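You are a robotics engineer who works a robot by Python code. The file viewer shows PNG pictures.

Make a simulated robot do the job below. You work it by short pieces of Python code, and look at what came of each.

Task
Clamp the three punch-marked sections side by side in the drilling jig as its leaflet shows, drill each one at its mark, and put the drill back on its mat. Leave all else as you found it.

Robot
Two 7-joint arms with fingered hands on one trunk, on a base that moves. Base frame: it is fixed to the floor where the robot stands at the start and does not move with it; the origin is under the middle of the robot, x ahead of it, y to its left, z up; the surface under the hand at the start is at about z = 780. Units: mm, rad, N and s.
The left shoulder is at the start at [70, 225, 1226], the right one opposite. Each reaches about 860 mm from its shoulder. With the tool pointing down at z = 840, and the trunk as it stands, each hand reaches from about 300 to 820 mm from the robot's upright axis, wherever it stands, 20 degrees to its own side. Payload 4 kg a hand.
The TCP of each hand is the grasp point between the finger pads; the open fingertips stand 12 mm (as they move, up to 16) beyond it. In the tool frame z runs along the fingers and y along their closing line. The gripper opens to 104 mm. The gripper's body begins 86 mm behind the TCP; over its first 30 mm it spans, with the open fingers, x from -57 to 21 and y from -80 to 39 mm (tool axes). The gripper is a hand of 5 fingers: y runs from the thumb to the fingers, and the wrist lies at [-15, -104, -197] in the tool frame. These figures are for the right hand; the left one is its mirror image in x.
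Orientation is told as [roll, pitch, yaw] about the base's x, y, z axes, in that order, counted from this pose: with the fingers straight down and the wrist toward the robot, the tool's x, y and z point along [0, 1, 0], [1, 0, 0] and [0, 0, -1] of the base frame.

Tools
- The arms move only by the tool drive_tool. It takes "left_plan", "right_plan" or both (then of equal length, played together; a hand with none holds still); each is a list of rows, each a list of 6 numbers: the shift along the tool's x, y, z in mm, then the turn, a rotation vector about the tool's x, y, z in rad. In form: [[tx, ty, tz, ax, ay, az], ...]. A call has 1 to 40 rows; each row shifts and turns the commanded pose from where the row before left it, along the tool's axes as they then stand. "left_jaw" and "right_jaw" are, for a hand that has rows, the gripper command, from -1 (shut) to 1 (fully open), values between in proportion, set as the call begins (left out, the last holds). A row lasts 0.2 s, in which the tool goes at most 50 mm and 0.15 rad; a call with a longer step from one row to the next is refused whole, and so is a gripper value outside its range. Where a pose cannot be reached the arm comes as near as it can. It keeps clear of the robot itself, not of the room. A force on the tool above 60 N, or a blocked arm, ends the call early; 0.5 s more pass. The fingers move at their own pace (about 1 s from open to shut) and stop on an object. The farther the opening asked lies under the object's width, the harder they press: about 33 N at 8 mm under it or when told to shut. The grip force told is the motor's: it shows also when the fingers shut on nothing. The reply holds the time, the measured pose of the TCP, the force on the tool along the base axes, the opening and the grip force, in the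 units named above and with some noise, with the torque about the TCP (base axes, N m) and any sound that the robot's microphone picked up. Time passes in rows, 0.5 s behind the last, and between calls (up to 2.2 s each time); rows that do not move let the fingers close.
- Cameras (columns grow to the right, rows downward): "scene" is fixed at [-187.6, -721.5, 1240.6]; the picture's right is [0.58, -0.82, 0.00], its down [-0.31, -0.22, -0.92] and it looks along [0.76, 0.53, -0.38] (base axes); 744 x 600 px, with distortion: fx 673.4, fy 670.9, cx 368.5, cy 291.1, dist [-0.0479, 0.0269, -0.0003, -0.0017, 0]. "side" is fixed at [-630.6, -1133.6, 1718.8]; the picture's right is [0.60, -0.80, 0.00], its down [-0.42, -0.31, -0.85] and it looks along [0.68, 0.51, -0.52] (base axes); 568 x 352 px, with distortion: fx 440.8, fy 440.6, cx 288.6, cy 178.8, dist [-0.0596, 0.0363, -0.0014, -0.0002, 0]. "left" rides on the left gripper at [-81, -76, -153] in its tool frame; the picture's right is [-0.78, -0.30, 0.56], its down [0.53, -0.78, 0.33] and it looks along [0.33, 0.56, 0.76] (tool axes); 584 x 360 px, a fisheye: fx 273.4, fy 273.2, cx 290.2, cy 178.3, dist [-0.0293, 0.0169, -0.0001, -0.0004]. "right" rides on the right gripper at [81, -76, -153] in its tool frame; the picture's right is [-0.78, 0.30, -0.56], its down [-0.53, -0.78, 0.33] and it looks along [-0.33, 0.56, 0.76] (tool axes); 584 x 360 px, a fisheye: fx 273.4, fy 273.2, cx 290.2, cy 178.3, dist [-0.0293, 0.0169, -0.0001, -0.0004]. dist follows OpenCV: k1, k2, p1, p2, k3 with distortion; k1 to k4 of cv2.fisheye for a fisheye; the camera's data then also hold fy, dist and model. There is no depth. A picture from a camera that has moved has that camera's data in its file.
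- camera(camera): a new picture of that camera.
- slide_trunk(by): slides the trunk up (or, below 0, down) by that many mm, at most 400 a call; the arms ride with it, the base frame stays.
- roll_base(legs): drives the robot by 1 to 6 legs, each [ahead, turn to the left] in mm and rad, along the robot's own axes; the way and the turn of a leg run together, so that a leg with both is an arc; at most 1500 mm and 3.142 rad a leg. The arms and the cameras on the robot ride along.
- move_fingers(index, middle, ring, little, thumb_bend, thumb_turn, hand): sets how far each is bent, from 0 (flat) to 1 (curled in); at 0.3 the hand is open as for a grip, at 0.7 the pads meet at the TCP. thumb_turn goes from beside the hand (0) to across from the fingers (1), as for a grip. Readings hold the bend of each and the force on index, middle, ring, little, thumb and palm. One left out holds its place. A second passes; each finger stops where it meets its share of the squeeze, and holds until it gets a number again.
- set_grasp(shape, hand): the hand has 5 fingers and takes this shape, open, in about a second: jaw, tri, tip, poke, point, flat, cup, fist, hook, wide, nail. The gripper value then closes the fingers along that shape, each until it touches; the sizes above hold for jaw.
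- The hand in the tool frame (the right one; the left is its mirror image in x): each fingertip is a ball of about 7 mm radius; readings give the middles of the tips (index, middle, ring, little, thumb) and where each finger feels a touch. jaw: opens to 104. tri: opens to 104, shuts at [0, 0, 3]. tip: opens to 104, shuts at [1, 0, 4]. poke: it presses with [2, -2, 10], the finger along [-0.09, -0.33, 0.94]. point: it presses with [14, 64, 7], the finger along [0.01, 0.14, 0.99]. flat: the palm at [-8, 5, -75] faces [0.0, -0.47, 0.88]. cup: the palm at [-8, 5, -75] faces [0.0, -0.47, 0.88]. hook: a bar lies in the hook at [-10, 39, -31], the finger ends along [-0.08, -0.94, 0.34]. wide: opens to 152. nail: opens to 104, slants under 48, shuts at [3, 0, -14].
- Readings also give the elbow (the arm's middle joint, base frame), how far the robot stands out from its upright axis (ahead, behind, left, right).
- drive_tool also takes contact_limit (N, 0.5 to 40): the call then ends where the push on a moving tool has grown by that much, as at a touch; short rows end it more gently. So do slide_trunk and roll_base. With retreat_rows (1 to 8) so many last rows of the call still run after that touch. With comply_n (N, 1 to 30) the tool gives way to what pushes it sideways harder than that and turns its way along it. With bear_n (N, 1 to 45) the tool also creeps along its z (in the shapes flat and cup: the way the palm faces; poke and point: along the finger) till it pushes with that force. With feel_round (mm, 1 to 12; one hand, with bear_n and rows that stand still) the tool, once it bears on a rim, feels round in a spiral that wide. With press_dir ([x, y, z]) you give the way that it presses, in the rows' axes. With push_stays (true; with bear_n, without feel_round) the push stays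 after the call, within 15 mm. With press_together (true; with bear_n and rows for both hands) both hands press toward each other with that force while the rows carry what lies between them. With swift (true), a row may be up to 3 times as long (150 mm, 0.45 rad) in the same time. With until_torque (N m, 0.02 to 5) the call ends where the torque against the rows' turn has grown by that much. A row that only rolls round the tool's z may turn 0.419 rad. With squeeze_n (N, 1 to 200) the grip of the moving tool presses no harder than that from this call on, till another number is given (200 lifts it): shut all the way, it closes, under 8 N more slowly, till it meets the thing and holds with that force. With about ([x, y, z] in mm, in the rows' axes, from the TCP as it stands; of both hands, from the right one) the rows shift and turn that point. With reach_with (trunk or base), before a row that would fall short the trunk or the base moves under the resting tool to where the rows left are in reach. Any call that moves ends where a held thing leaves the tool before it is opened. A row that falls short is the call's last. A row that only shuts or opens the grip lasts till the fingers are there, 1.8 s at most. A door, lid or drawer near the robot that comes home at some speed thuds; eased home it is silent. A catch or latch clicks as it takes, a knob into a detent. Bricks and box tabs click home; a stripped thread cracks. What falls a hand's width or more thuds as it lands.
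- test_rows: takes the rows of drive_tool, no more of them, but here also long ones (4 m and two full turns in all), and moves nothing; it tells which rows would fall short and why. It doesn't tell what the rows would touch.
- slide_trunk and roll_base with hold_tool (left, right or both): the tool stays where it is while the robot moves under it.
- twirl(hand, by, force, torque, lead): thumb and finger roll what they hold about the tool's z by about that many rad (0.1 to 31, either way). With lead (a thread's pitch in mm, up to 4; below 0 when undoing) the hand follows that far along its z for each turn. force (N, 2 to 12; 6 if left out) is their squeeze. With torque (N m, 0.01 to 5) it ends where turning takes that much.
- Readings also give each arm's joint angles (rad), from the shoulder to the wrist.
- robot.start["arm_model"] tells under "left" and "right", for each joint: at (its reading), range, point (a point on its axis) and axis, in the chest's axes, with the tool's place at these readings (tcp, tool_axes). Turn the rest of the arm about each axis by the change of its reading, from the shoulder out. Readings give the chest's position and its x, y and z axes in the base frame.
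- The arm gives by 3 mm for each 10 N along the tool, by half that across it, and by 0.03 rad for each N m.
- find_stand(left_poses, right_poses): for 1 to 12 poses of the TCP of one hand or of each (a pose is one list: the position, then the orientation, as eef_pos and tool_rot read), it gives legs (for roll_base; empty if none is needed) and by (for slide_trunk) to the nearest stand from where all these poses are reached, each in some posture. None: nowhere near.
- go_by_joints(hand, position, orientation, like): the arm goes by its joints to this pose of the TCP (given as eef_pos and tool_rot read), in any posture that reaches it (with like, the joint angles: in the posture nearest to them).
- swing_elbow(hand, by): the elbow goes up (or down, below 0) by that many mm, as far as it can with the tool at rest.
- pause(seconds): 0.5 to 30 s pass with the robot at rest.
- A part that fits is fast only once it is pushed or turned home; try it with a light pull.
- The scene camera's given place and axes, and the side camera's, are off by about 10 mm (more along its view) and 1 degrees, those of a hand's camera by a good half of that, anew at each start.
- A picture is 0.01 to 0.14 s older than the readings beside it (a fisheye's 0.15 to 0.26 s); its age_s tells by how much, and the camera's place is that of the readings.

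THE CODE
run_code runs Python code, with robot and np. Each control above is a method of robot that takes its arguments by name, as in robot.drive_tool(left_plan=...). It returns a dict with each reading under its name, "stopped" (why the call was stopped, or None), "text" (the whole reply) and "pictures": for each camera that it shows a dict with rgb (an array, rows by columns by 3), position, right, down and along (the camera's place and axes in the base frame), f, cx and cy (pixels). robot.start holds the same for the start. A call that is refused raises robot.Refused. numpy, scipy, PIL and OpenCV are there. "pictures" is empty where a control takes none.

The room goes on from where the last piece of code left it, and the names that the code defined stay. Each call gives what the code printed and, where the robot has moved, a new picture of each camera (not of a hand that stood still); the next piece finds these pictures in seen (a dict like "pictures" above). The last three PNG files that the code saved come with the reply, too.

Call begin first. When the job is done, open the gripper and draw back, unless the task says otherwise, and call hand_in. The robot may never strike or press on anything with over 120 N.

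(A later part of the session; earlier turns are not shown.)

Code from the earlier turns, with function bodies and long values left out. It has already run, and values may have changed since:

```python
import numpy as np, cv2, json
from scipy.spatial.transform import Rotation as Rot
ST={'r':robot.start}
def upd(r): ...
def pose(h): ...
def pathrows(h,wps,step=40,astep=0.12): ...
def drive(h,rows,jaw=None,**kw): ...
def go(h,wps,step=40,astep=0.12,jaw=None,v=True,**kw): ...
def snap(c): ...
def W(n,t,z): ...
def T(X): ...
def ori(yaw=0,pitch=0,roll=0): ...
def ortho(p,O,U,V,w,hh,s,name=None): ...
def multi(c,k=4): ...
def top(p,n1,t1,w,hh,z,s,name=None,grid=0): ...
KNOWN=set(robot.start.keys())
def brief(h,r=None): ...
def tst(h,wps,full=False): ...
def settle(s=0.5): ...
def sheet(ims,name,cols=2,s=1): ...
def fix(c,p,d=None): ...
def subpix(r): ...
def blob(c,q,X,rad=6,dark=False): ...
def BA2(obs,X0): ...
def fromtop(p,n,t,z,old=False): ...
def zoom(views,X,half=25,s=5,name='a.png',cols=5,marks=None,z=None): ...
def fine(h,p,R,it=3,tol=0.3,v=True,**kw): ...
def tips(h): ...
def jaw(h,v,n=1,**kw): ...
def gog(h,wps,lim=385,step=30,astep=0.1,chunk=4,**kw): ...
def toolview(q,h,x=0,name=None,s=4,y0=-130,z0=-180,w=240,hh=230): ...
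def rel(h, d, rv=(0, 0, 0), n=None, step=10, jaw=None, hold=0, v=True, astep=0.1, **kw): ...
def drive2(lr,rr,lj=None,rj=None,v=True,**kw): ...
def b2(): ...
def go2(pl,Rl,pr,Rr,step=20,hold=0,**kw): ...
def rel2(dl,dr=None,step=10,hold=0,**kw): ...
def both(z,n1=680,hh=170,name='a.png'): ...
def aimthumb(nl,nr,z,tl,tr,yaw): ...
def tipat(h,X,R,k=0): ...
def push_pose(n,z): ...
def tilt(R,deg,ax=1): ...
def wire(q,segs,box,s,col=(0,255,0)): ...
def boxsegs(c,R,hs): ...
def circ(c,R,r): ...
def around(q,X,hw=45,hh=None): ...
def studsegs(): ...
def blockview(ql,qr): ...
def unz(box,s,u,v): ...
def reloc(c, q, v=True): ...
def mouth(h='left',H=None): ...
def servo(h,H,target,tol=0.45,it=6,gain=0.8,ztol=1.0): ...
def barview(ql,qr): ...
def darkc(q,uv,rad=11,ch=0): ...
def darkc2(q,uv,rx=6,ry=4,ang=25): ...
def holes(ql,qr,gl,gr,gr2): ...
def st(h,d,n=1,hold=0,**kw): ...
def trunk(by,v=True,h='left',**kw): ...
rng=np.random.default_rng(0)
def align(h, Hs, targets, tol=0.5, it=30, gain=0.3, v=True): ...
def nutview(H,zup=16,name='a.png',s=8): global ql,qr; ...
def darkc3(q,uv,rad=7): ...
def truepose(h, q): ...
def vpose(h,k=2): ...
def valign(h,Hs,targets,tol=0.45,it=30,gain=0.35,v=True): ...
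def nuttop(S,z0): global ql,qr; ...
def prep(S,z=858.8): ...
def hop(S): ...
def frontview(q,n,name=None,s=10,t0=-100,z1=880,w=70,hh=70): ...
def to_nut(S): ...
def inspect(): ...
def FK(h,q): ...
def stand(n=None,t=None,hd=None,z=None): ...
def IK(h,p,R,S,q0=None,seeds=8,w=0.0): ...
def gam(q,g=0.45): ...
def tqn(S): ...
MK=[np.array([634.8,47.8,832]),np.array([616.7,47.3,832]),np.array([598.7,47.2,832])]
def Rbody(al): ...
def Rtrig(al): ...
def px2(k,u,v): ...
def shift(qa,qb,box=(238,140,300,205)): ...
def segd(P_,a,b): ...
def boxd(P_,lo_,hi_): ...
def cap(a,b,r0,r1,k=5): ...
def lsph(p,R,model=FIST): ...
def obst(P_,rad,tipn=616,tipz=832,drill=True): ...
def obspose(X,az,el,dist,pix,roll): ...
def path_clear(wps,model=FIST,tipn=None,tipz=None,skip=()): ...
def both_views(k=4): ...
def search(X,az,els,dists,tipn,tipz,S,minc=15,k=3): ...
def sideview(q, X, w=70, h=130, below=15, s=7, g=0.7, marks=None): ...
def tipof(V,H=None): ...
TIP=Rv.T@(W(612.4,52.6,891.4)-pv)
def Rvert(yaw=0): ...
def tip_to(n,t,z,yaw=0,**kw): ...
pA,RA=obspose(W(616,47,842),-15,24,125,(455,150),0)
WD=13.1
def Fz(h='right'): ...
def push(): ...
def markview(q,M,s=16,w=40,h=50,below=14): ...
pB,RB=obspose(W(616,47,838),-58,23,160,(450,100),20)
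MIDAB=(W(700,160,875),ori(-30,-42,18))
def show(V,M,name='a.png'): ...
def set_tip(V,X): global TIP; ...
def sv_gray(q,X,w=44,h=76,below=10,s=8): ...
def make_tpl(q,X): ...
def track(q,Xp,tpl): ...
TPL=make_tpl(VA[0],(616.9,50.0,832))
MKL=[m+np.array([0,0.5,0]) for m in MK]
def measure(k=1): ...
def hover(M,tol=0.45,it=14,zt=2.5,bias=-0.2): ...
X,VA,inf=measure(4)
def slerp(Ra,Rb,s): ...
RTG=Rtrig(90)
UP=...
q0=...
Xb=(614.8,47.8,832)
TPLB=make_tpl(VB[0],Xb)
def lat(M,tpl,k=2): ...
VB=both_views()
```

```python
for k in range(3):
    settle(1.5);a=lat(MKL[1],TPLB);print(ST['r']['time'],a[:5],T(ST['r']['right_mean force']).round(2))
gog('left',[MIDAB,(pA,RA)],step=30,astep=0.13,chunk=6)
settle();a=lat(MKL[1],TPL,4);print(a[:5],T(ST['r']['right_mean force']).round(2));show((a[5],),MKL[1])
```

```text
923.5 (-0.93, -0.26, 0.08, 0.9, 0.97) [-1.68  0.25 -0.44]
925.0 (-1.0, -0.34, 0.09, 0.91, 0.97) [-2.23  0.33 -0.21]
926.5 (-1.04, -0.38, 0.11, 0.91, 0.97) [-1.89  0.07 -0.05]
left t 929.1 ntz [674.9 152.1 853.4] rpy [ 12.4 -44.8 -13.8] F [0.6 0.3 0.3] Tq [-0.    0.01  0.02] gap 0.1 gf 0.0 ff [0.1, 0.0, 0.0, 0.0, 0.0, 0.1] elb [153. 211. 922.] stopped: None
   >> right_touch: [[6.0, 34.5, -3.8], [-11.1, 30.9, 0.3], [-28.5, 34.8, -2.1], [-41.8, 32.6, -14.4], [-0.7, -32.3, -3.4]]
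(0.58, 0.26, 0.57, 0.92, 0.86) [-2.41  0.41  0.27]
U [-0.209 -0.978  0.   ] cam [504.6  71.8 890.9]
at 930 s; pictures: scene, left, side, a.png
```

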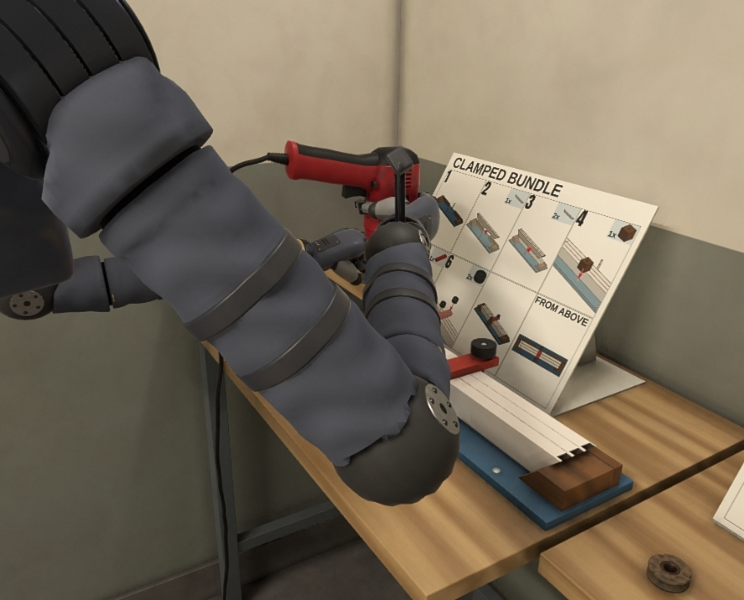

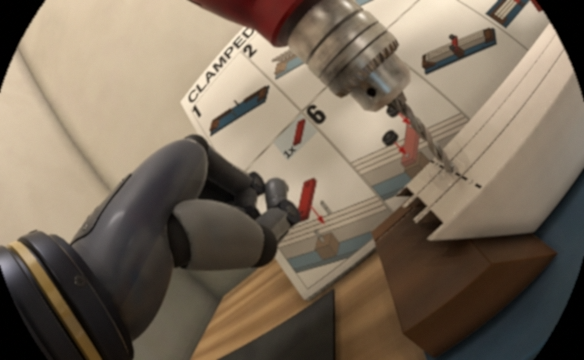

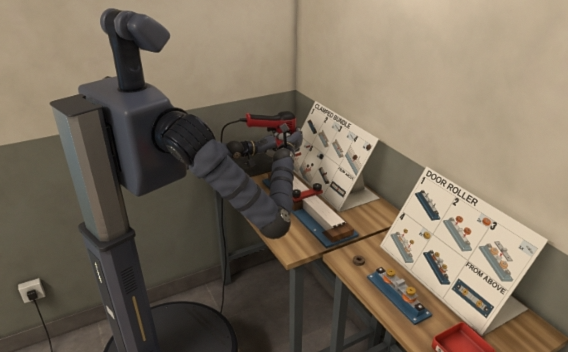

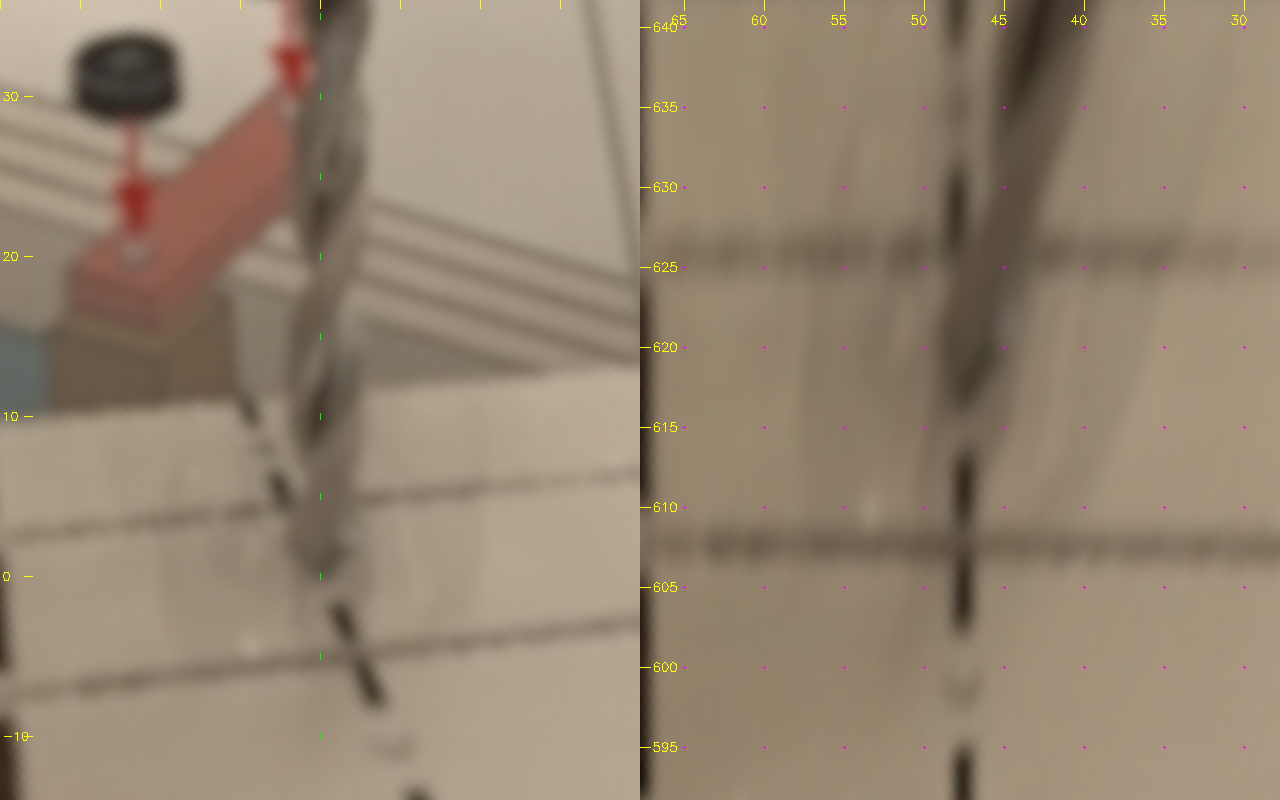

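```python
def mF(s=0.8,h='right'): settle(s);return T(ST['r'][h+'_mean force'])
for k in range(6):
    F=mF();print(k,F.round(2),T(pose('right')[0]).round(1))
    if abs(F[0])<0.7: break
    rel('right',[np.clip(F[0]*0.7,-1.5,1.5),0,0],n=1,hold=1,v=False)
print(lat(MKL[1],TPL,3)[:5])
gog('left',[MIDAB,(pB,RB)],step=30,astep=0.13,chunk=6);settle();print(lat(MKL[1],TPLB,3)[:5])
ok=gog('left',UP[:2],lim=402,step=25,astep=0.1,chunk=3)
if ok: ok=gog('left',UP[2:],lim=402,step=25,astep=0.1,chunk=3)
print(mF())
```

```text
0 [-2.22  0.6   0.46] [ 620.9   62.3 1013.4]
1 [-1.76  0.16 -0.02] [ 619.7   62.6 1013.7]
2 [-1.54  0.56 -0.42] [ 617.3   61.8 1012.1]
3 [-0.65  0.36 -0.13] [ 616.    62.  1013.2]
(0.9, 0.4, 0.4, 0.94, 0.88)
left t 937.3 ntz [717.  115.8 885. ] rpy [ 36.2 -36.2 -72.9] F [ 0.2  0.5 -0.7] Tq [0.   0.02 0.  ] gap 0.1 gf 0.0 ff [0.0, 0.0, 0.0, 0.1, 0.0, 0.0] elb [ 289.  312. 1089.] stopped: None
   >> right_touch: [[7.4, 35.9, -3.8], [-11.2, 30.2, 0.8], [-27.9, 34.9, -2.6], [-41.6, 33.3, -14.7], [-0.2, -31.3, -2.4]]
(-0.22, -0.05, 0.15, 0.96, 0.97)
elbow guard
left t 943.5 ntz [657.4 187.5 966.8] rpy [-19.  -17.1  -6.7] F [-0.8  0.1  0.6] Tq [0.02 0.02 0.03] gap 0.1 gf 0.0 ff [0.1, 0.0, 0.0, 0.0, 0.0, 0.0] elb [ 248.  403. 1215.] stopped: None
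   >> right_touch: [[7.9, 34.3, -5.3], [-10.0, 31.0, 1.2], [-27.0, 34.4, -2.0], [-41.7, 32.7, -16.4], [0.7, -32.2, -1.2]]
[-0.527  0.387 -1.55 ]
at 944 s; pictures: scene, right, left, side
```

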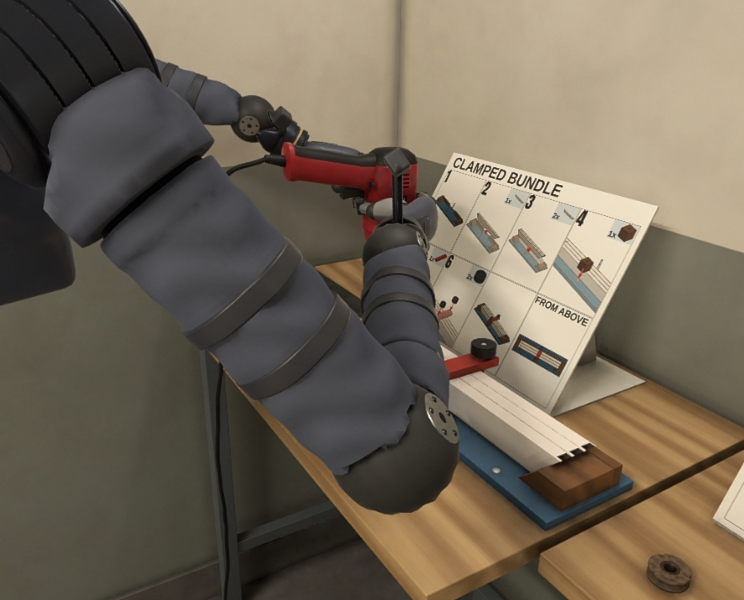

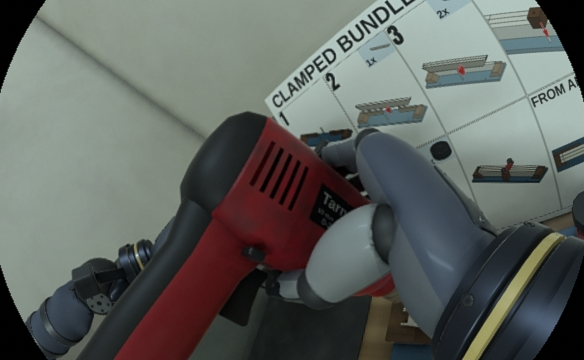

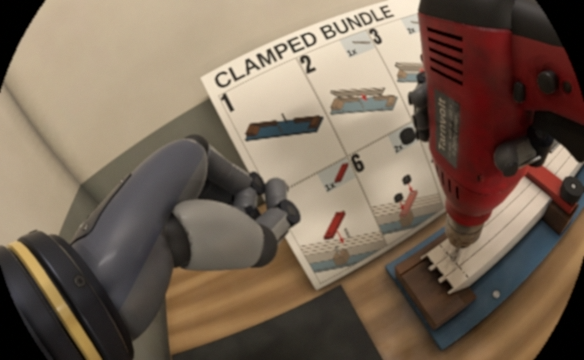

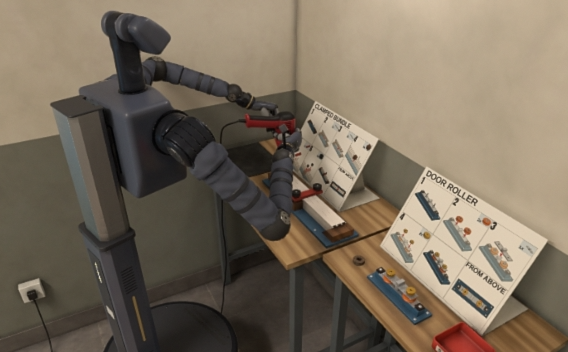

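```python
r=upd(robot.swing_elbow(hand='left',by=-130));brief('left')
def gog2(wps,lim=392,step=25,astep=0.1,chunk=3,**kw):
    for q_,Q_ in wps:
        for it in range(30):
            rows=pathrows('left',[(q_,Q_)],step,astep);r=drive('left',rows[:chunk],**kw)
            if r['stopped']: brief('left');return False
            e=T(r['left_elbow'])
            if e[1]>lim:
                r=upd(robot.swing_elbow(hand='left',by=-80));print('elbow',e.round(),'->',T(r['left_elbow']).round())
                if T(r['left_elbow'])[1]>lim+8: brief('left');return False
            if len(rows)<=chunk: break
    brief('left');return True
RTG=Rtrig(86)
UP=[(W(690,185,930),ori(-30,-35,10)),(W(635,155,995),ori(-15,-5,-25)),(W(590,125,1030),slerp(ori(-10,0,-55),RTG,0.45)),(W(552,108,1055),RTG)]
print(path_clear(UP[1:]));tst('left',UP[1:])
ok=gog2(UP[1:]);print(mF(),ST['r']['left_joint angles'],ST['r']['chest position'])
```

```text
left t 945.8 ntz [657.4 187.6 966.6] rpy [-19.  -17.   -6.6] F [-0.  -0.2  0.3] Tq [-0.03  0.03  0.  ] gap 0.1 gf 0.0 ff [0.0, 0.1, 0.1, 0.0, 0.0, 0.0] elb [ 222.  384. 1088.] stopped: None
   >> right_touch: [[6.7, 35.5, -5.0], [-9.6, 30.8, 0.4], [-27.4, 34.1, -2.0], [-42.3, 32.9, -16.0], [1.1, -31.9, -2.5]]
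{'body': 37, 'handle': 43, 'rhand': 45}
   test: every row is in reach
left t 956.2 ntz [ 552.6  106.6 1053.7] rpy [-14.7  90.   71.3] F [-0.3  0.9 -0.6] Tq [-0.   -0.01  0.  ] gap 0.1 gf 0.1 ff [0.0, 0.0, 0.1, 0.0, 0.1, 0.0] elb [ 253.  376. 1121.] stopped: None
   >> right_touch: [[6.9, 34.7, -4.4], [-11.3, 31.4, 0.8], [-27.2, 35.2, -1.1], [-41.8, 33.1, -16.2], [0.3, -31.6, -2.4]]
[0.205 0.467 0.17 ] [1.19, 0.534, -1.086, 1.237, 2.063, -1.484, 1.82] [-6.2, -91.6, 1222.4]
at 957 s; pictures: scene, left, side
```

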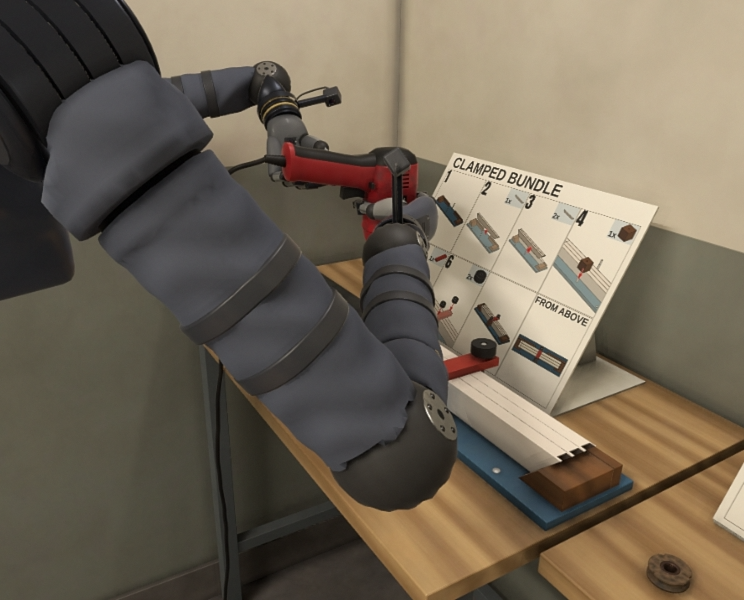

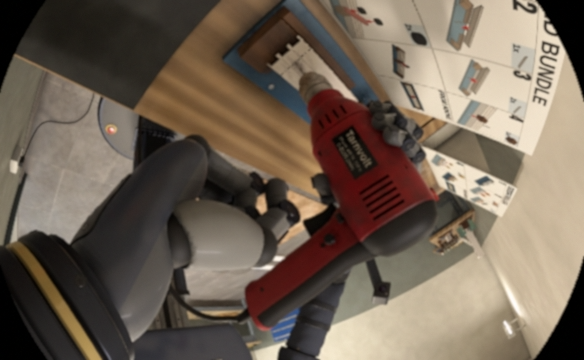

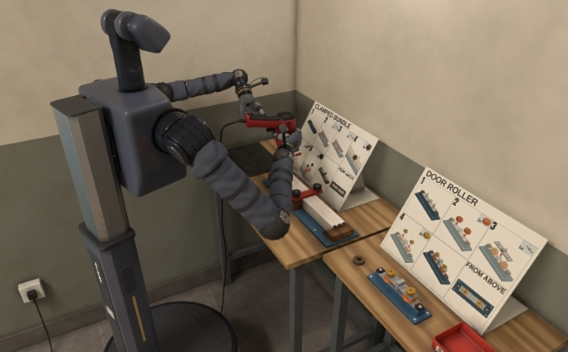

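```python
upd(robot.set_grasp(shape='tip',hand='left'));jaw('left',0.62,2);brief('left');print(tips('left'));print(tips('right'))
V=both_views()
def lview(q,t=55,n0=660,z1=1110,w=220,h=150,s=4.2,g=0.55,flip=False):
    im=ortho(gam(q,g),W(n0,t,z1),W(-1,0,0),W(0,0,-1),w,h,s).copy()
    for n in range(int(n0//10*10),int(n0-w),-10):
        if n%20==0: cv2.putText(im,str(n),(int((n0-n)*s)-12,12),0,.4,(255,255,0),1)
        for z in range(int(z1//10*10),int(z1-h),-10): cv2.circle(im,(int((n0-n)*s),int((z1-z)*s)),1,(0,255,0),-1)
    for z in range(int(z1//10*10),int(z1-h),-10): cv2.putText(im,str(z),(2,int((z1-z)*s)+4),0,.4,(255,255,0),1)
    return im
sheet([lview(V[0],52),lview(V[1],52)],'a.png',1)
print(T(V[0]['position']),T(V[1]['position']))
```

```text
left t 959.3 ntz [ 552.6  106.8 1053.6] rpy [-48.1  89.8  37.9] F [0.  0.  0.4] Tq [-0.02 -0.02  0.  ] gap 81.4 gf 0.0 ff [0.1, 0.1, 0.1, 0.1, 0.0, 0.0] elb [ 253.  376. 1121.] stopped: None
   >> left_mean force: [0.01, 0.07, 0.25]
   >> right_mean force: [-0.33, 0.67, 0.69]
   >> right_touch: [[6.6, 35.1, -5.1], [-11.0, 31.2, 0.8], [-28.7, 34.8, -3.6], [-42.2, 33.1, -14.7], [-0.4, -31.7, -1.4]]
[[ 552.397  103.56  1007.091]
 [ 547.887  155.378 1057.399]
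 [ 531.581  164.538 1060.772]
 [ 519.229  172.824 1062.054]
 [ 552.551  102.314 1098.59 ]]
[[ 653.161   66.711 1018.593]
 [ 652.228   64.963 1002.262]
 [ 656.59    60.7    985.805]
 [ 654.748   46.803  970.839]
 [ 583.217   64.966 1013.631]]
[ 652.409  253.283 1132.266] [ 541.835  -89.593 1101.22 ]
at 960 s; pictures: scene, left, side, a.png
```

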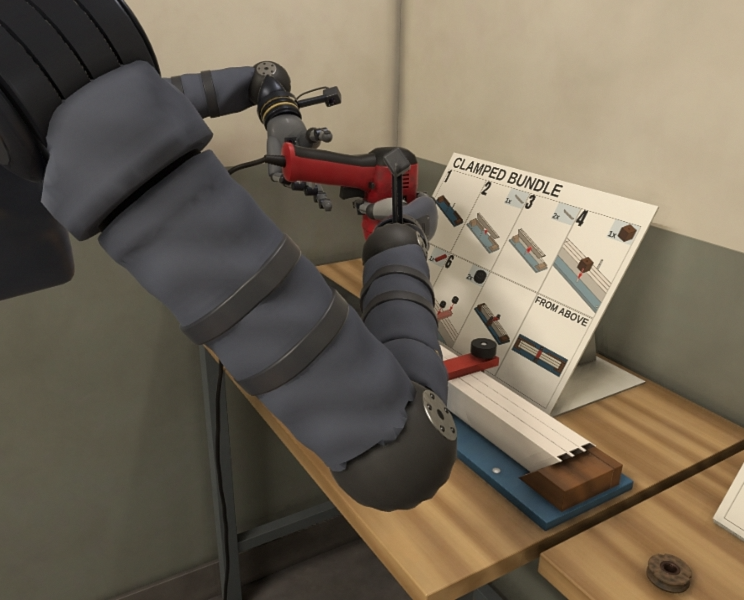

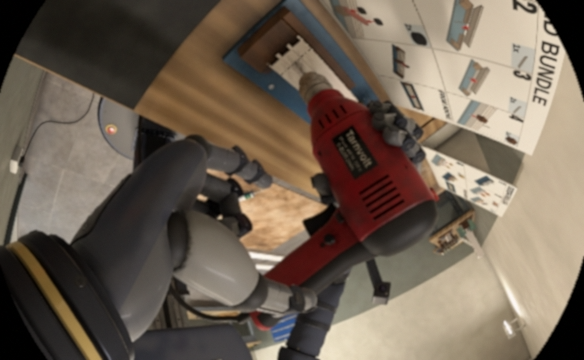

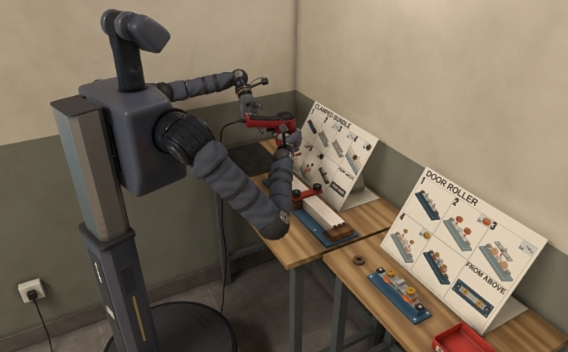

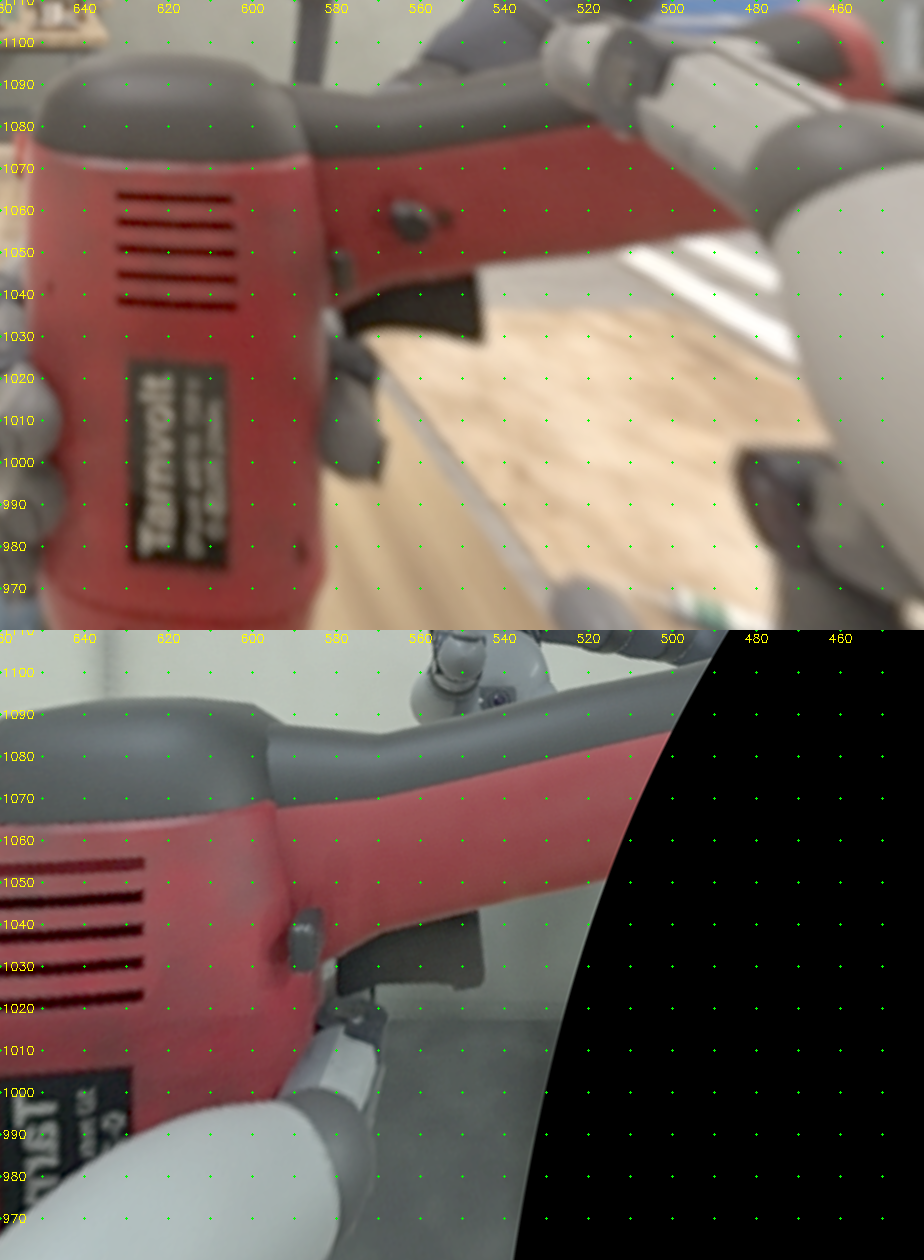

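```python
go('left',[(W(553,85,1060),RTG)],step=10,v=False)
go('left',[(W(553,52,1060),RTG)],step=6,contact_limit=3);print(tips('left')[[0,4]]);print(mF())
V=both_views();sheet([lview(V[0],48),lview(V[1],48)],'a.png',1)
b=top(V[0],MK[1][0]+35,MK[1][1]+35,70,70,832,9,'b.png',10)
print(T(truepose('left',V[0])[0]))
```

```text
left t 962.7 ntz [ 553.6   51.  1060.6] rpy [ 159.6   89.6 -114.6] F [-0.2 -0.1 -0.3] Tq [ 0.01 -0.   -0.02] gap 82.7 gf 0.2 ff [0.0, 0.1, 0.0, 0.0, 0.0, 0.0] elb [ 265.  360. 1116.] stopped: None
   >> right_touch: [[5.7, 35.0, -4.5], [-10.9, 31.3, 0.9], [-27.6, 35.0, -3.1], [-41.8, 33.2, -14.8], [-0.1, -32.5, -2.3]]
[[ 553.478   47.574 1011.123]
 [ 553.552   49.001 1110.816]]
[-0.628  0.319  0.53 ]
[ 553.358   52.115 1060.325]
at 964 s; pictures: scene, left, side, a.png, b.png
```

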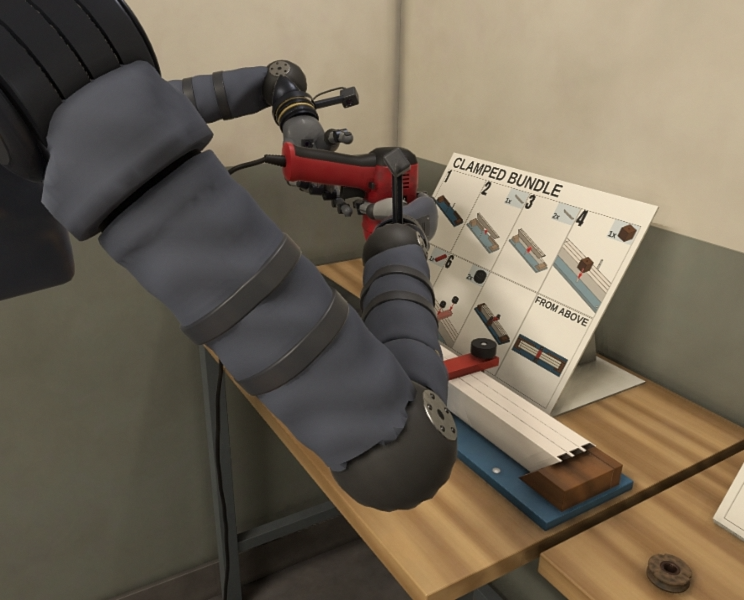

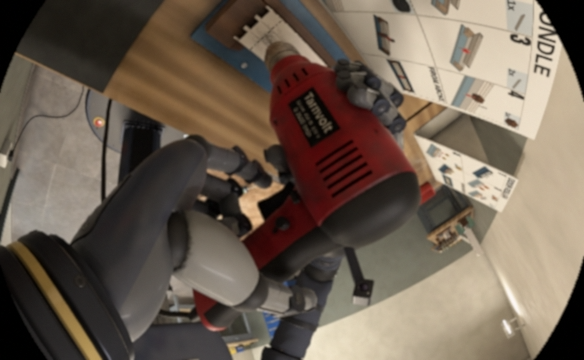

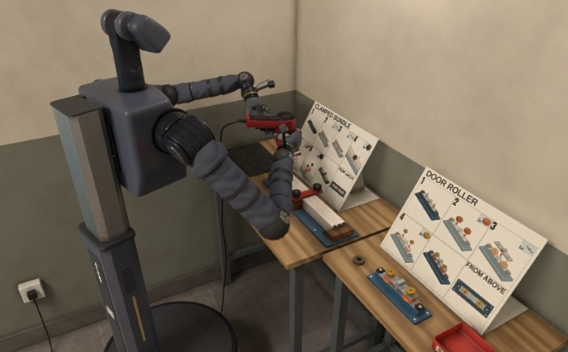

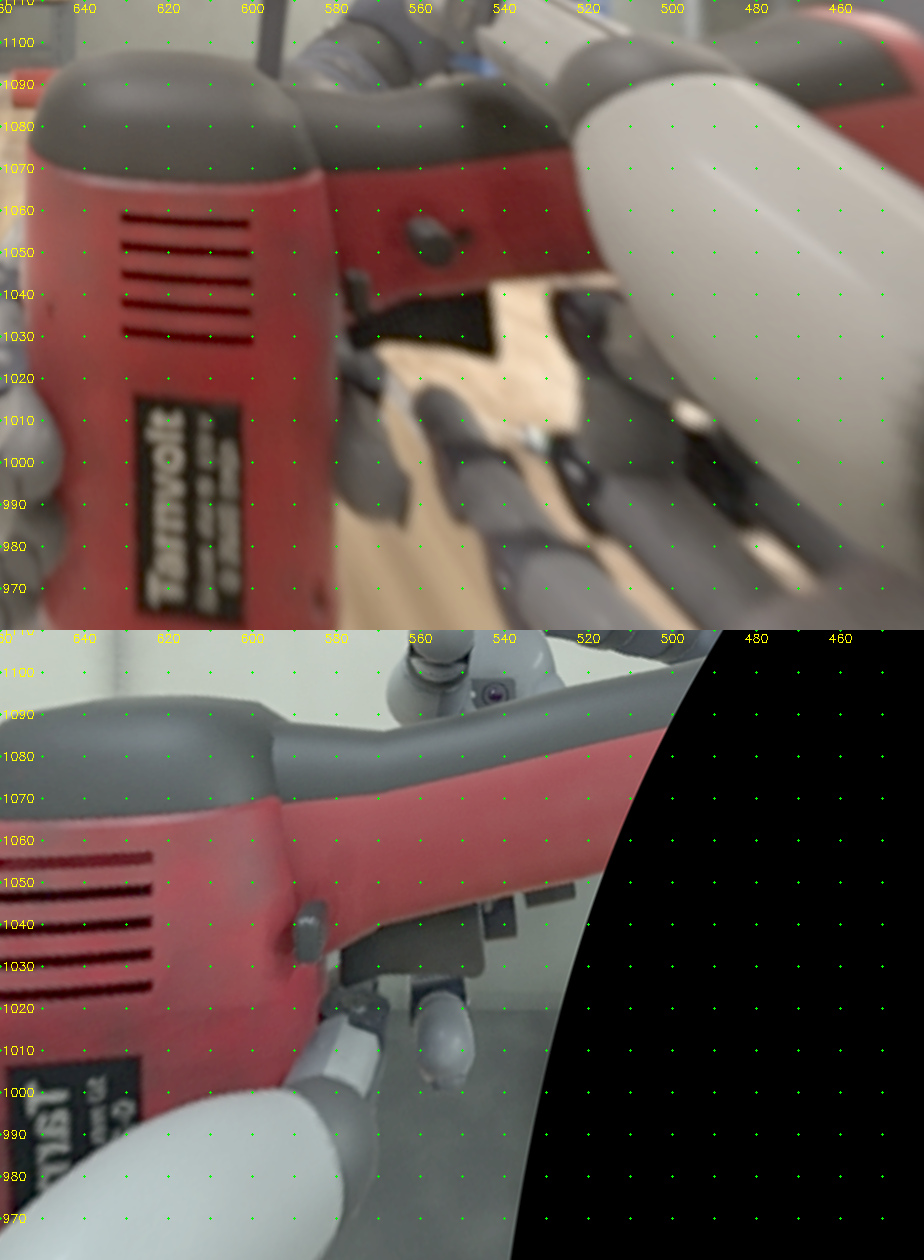

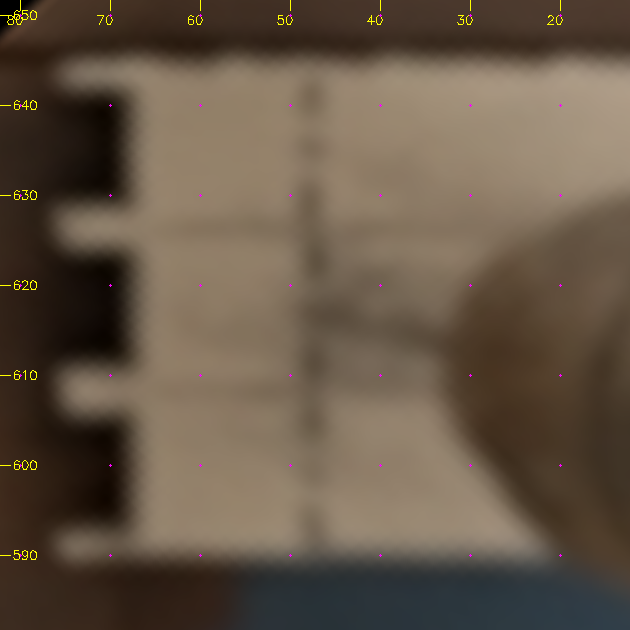

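```python
def st2(tag=''):
    r=ST['r'];Fr=T(r.get('right_mean force',r['right_force']));Fl=T(r.get('left_mean force',r['left_force']))
    print(tag,'t',r['time'],'push %.1f'%(Fr[2]+Fl[2]+WD),'Fr',Fr.round(1),'Fl',Fl.round(1),'Tqr',T(r['right_torque']).round(2),'zR',r['right_eef_pos'][2],'gapL',r['left_finger_gap'],'ffL',r['left_finger forces'][0],r['left_finger forces'][4],'gfR',r['right_gripper_force'],'stop',r['stopped'])
    for l in r['text'].split('\n'):
        k=l.split(':')[0]
        if k not in KNOWN and 'mean force' not in k and 'right_touch' not in k and 'joints allow' not in l: print('   >>',l)
for v in (0.25,0.13,0.02):
    jaw('left',v,3);st2(v)
    if 'sound' in ST['r']['text'] or 'hear' in ST['r']['text']: break
```

```text
0.25 t 965.4 push 13.3 Fr [-0.3  0.5  0.4] Fl [-0.1  0.1 -0.2] Tqr [ 0.03 -0.31  0.  ] zR 1013.3 gapL 65.1 ffL 0.0 0.0 gfR 32.9 stop None
0.13 t 966.4 push 12.6 Fr [-0.2  0.8  0. ] Fl [-0.  -0.  -0.6] Tqr [ 0.06 -0.33 -0.02] zR 1013.3 gapL 59.9 ffL 0.6 0.0 gfR 33.0 stop None
   >> left_touch: [[0.3, 31.5, 4.6], -, -, -, -]
0.02 t 967.6 push 13.2 Fr [-0.4  0.8 -0.1] Fl [-0.  -0.2  0.2] Tqr [ 0.03 -0.28 -0.02] zR 1013.3 gapL 54.6 ffL 4.0 3.2 gfR 32.6 stop None
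   >> left_touch: [[1.1, 30.6, 4.0], -, -, -, [1.0, -30.7, 4.5]]
   >> heard: click
at 968 s; pictures: scene, left, side
```

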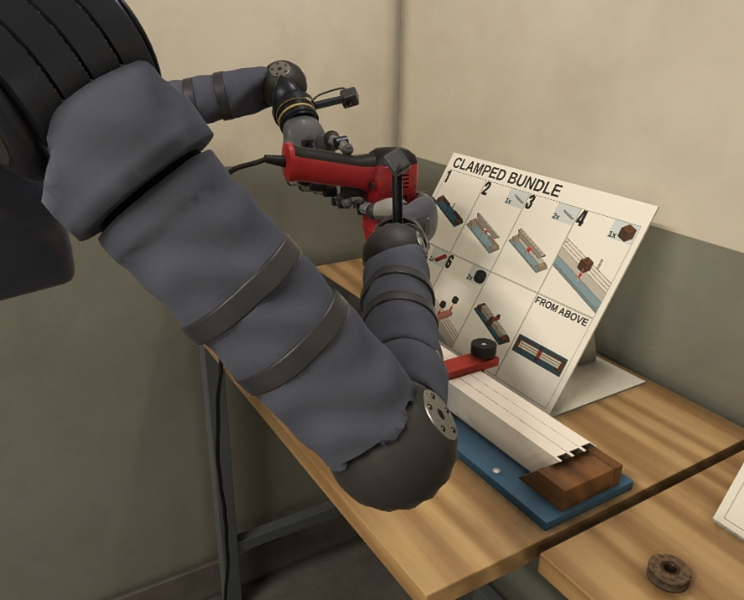

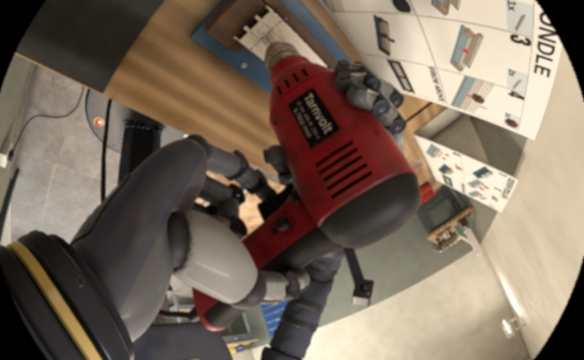

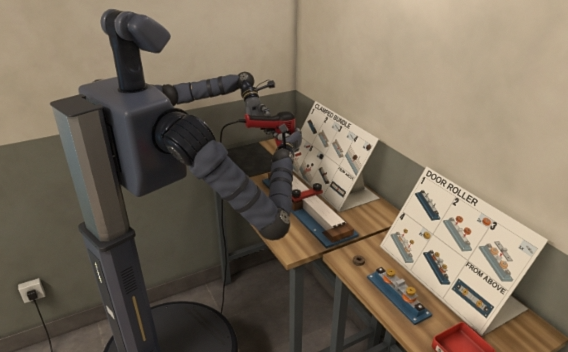

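```python
settle(0.6);st2('wait')
jaw('left',-0.1,3);st2(-0.1)
settle(0.8);st2('wait')
q=reloc('left',fix('left',multi('left',2)),v=False);top(q,MK[1][0]+35,MK[1][1]+35,70,70,832,9,'b.png',10)
qr_=fix('right',snap('right'));sheet([lview(qr_,48)],'a.png',1)
```

```text
wait t 968.4 push 14.3 Fr [-0.8  0.6  0.4] Fl [-0.  -0.   0.7] Tqr [ 0.08 -0.24  0.03] zR 1013.4 gapL 51.5 ffL 5.8 6.2 gfR 33.2 stop None
   >> left_touch: [[0.0, 29.1, 4.3], -, -, -, [1.3, -28.5, 3.7]]
   >> heard: click
-0.1 t 969.8 push 14.4 Fr [-1.2  0.7  0.1] Fl [-0.1 -0.   1.2] Tqr [ 0.11 -0.22  0.04] zR 1013.5 gapL 50.5 ffL 6.1 6.7 gfR 33.1 stop None
   >> left_touch: [[1.1, 28.3, 3.5], -, -, -, [1.2, -28.9, 3.4]]
   >> heard: click
wait t 970.8 push 14.5 Fr [-1.3  0.2 -0. ] Fl [-0.3 -0.1  1.4] Tqr [ 0.08 -0.35  0.01] zR 1013.3 gapL 49.9 ffL 6.9 8.5 gfR 32.4 stop None
   >> left_touch: [[0.1, 26.6, 4.4], -, -, -, [1.1, -28.3, 5.1]]
at 972 s; pictures: scene, left, side, b.png, a.png
```

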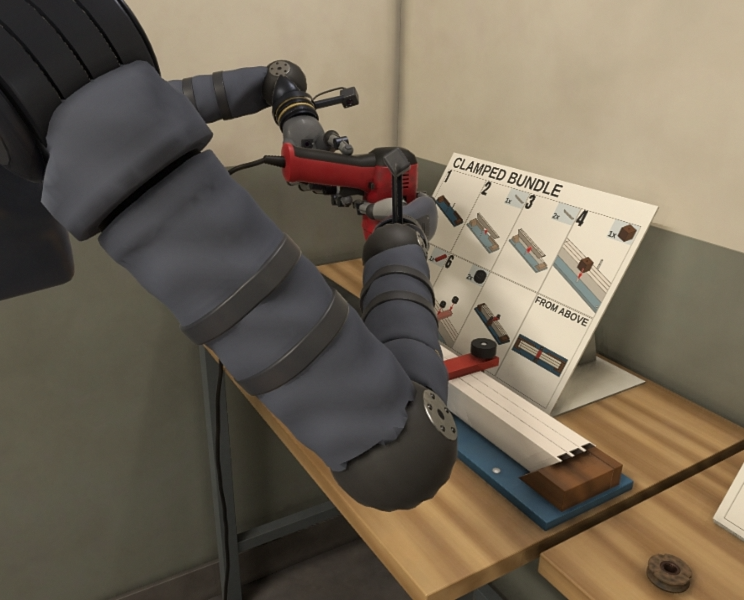

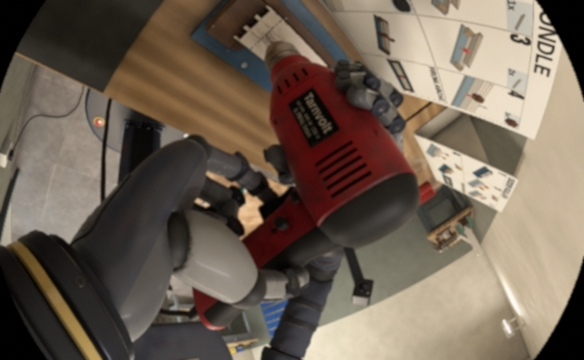

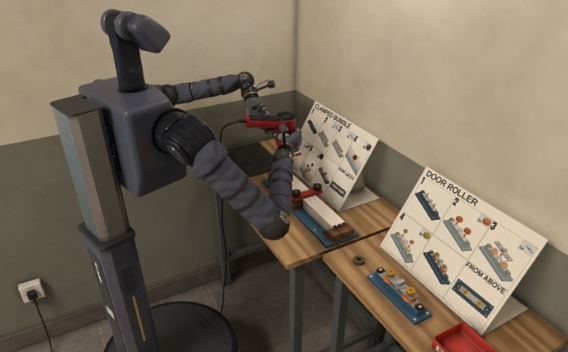

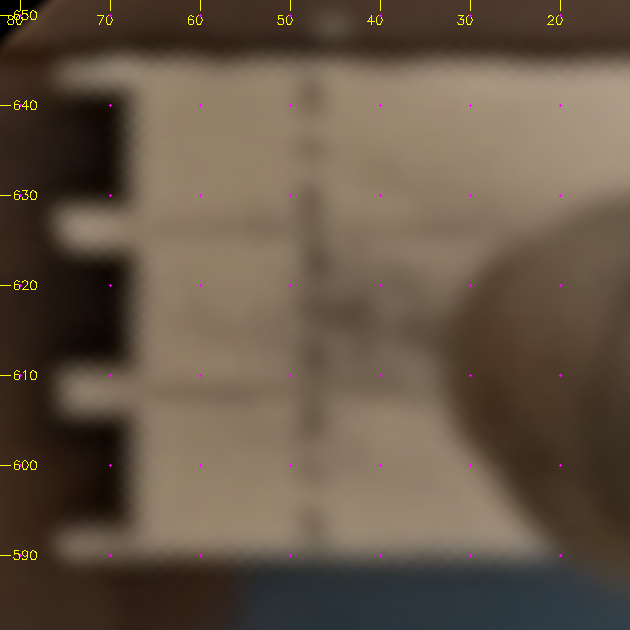

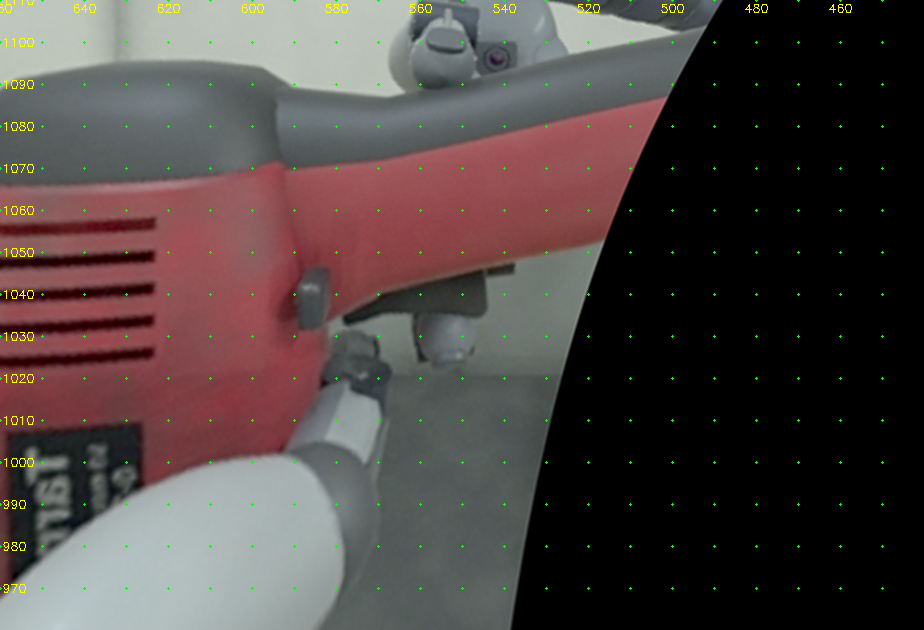

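```python
ps=[snap('left') for _ in range(4)]
ims=[cv2.resize(gam(p,0.7)['rgb'][0:90,220:330],None,fx=5,fy=5,interpolation=cv2.INTER_CUBIC) for p in ps+[V[0],seen['left']]]
sheet(ims,'a.png',3)
settle(0.5);st2();print(ST['r']['text'])
```

```text
t 977.0 push 1.8 Fr [ -2.6  -0.3 -11.4] Fl [1.3 0.4 0.1] Tqr [ 0.18 -0.26  0.  ] zR 1010.1 gapL 51.4 ffL 6.3 4.2 gfR 33.2 stop None
   >> left_touch: [[0.2, 30.0, 3.8], -, -, -, [0.5, -27.1, 4.3]]
time: 977.0
left_eef_pos: [527.8, -183.0, 1057.2]
left_tool_rot: [2.328, 1.565, -2.881]
left_force: [2.8, -0.8, -0.8]
left_mean force: [1.39, -0.18, 0.14]
left_torque: [0.03, 0.03, 0.01]
left_finger_gap: 51.4
left_gripper_force: 11.2
left_shape: tip
left_bend: [0.48, 1.0, 1.0, 1.0, 0.52, 1.0]
left_finger forces: [6.3, 0.1, 0.0, 0.1, 4.2, 0.0]
left_fingertips: [[0.0, 33.6, 4.2], [9.0, -3.0, -56.2], [25.2, -5.3, -64.0], [36.7, -6.1, -68.9], [-0.3, -32.9, 2.7]]
left_touch: [[0.2, 30.0, 3.8], -, -, -, [0.5, -27.1, 4.3]]
left_joint angles: [1.187, 0.464, -1.098, 1.302, 2.028, -1.407, 1.927]
left_elbow: [391.5, 218.3, 1117.0]
right_eef_pos: [588.2, -200.3, 1010.1]
right_tool_rot: [1.527, 0.008, -0.427]
right_force: [-2.8, -0.8, -11.4]
right_mean force: [-2.44, 0.8, -11.4]
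right_torque: [0.06, -0.31, 0.0]
right_finger_gap: 51.3
right_gripper_force: 33.2
right_shape: jaw
right_bend: [0.49, 0.5, 0.47, 0.49, 0.55, 1.0]
right_finger forces: [16.9, 5.2, 5.0, 4.0, 35.7, 0.0]
right_fingertips: [[6.0, 34.6, 4.4], [-12.1, 34.3, 4.5], [-27.5, 37.8, -0.8], [-43.0, 37.1, -12.8], [0.3, -35.6, 1.8]]
right_touch: [[6.9, 35.1, -7.5], [-11.5, 30.1, 0.9], [-27.7, 35.1, -4.6], [-42.2, 32.9, -15.0], [-1.3, -31.6, -2.6]]
right_joint angles: [0.438, 0.545, -0.717, 1.784, 0.227, -0.239, 2.014]
right_elbow: [150.7, -501.3, 969.3]
trunk travel left (down, up): [-716.0, 224.0]
robot x, y, heading: [-7.0, -89.1, -0.131]
stands out: [659.0, 270.0, 437.0, 464.0]
chest position: [-4.1, -91.4, 1220.9]
chest axes: [[0.9918, -0.1274, -0.0017], [0.1274, 0.9918, 0.0001], [0.0016, -0.0003, 1.0]]
at 977 s; pictures: scene, left, side, a.png
```

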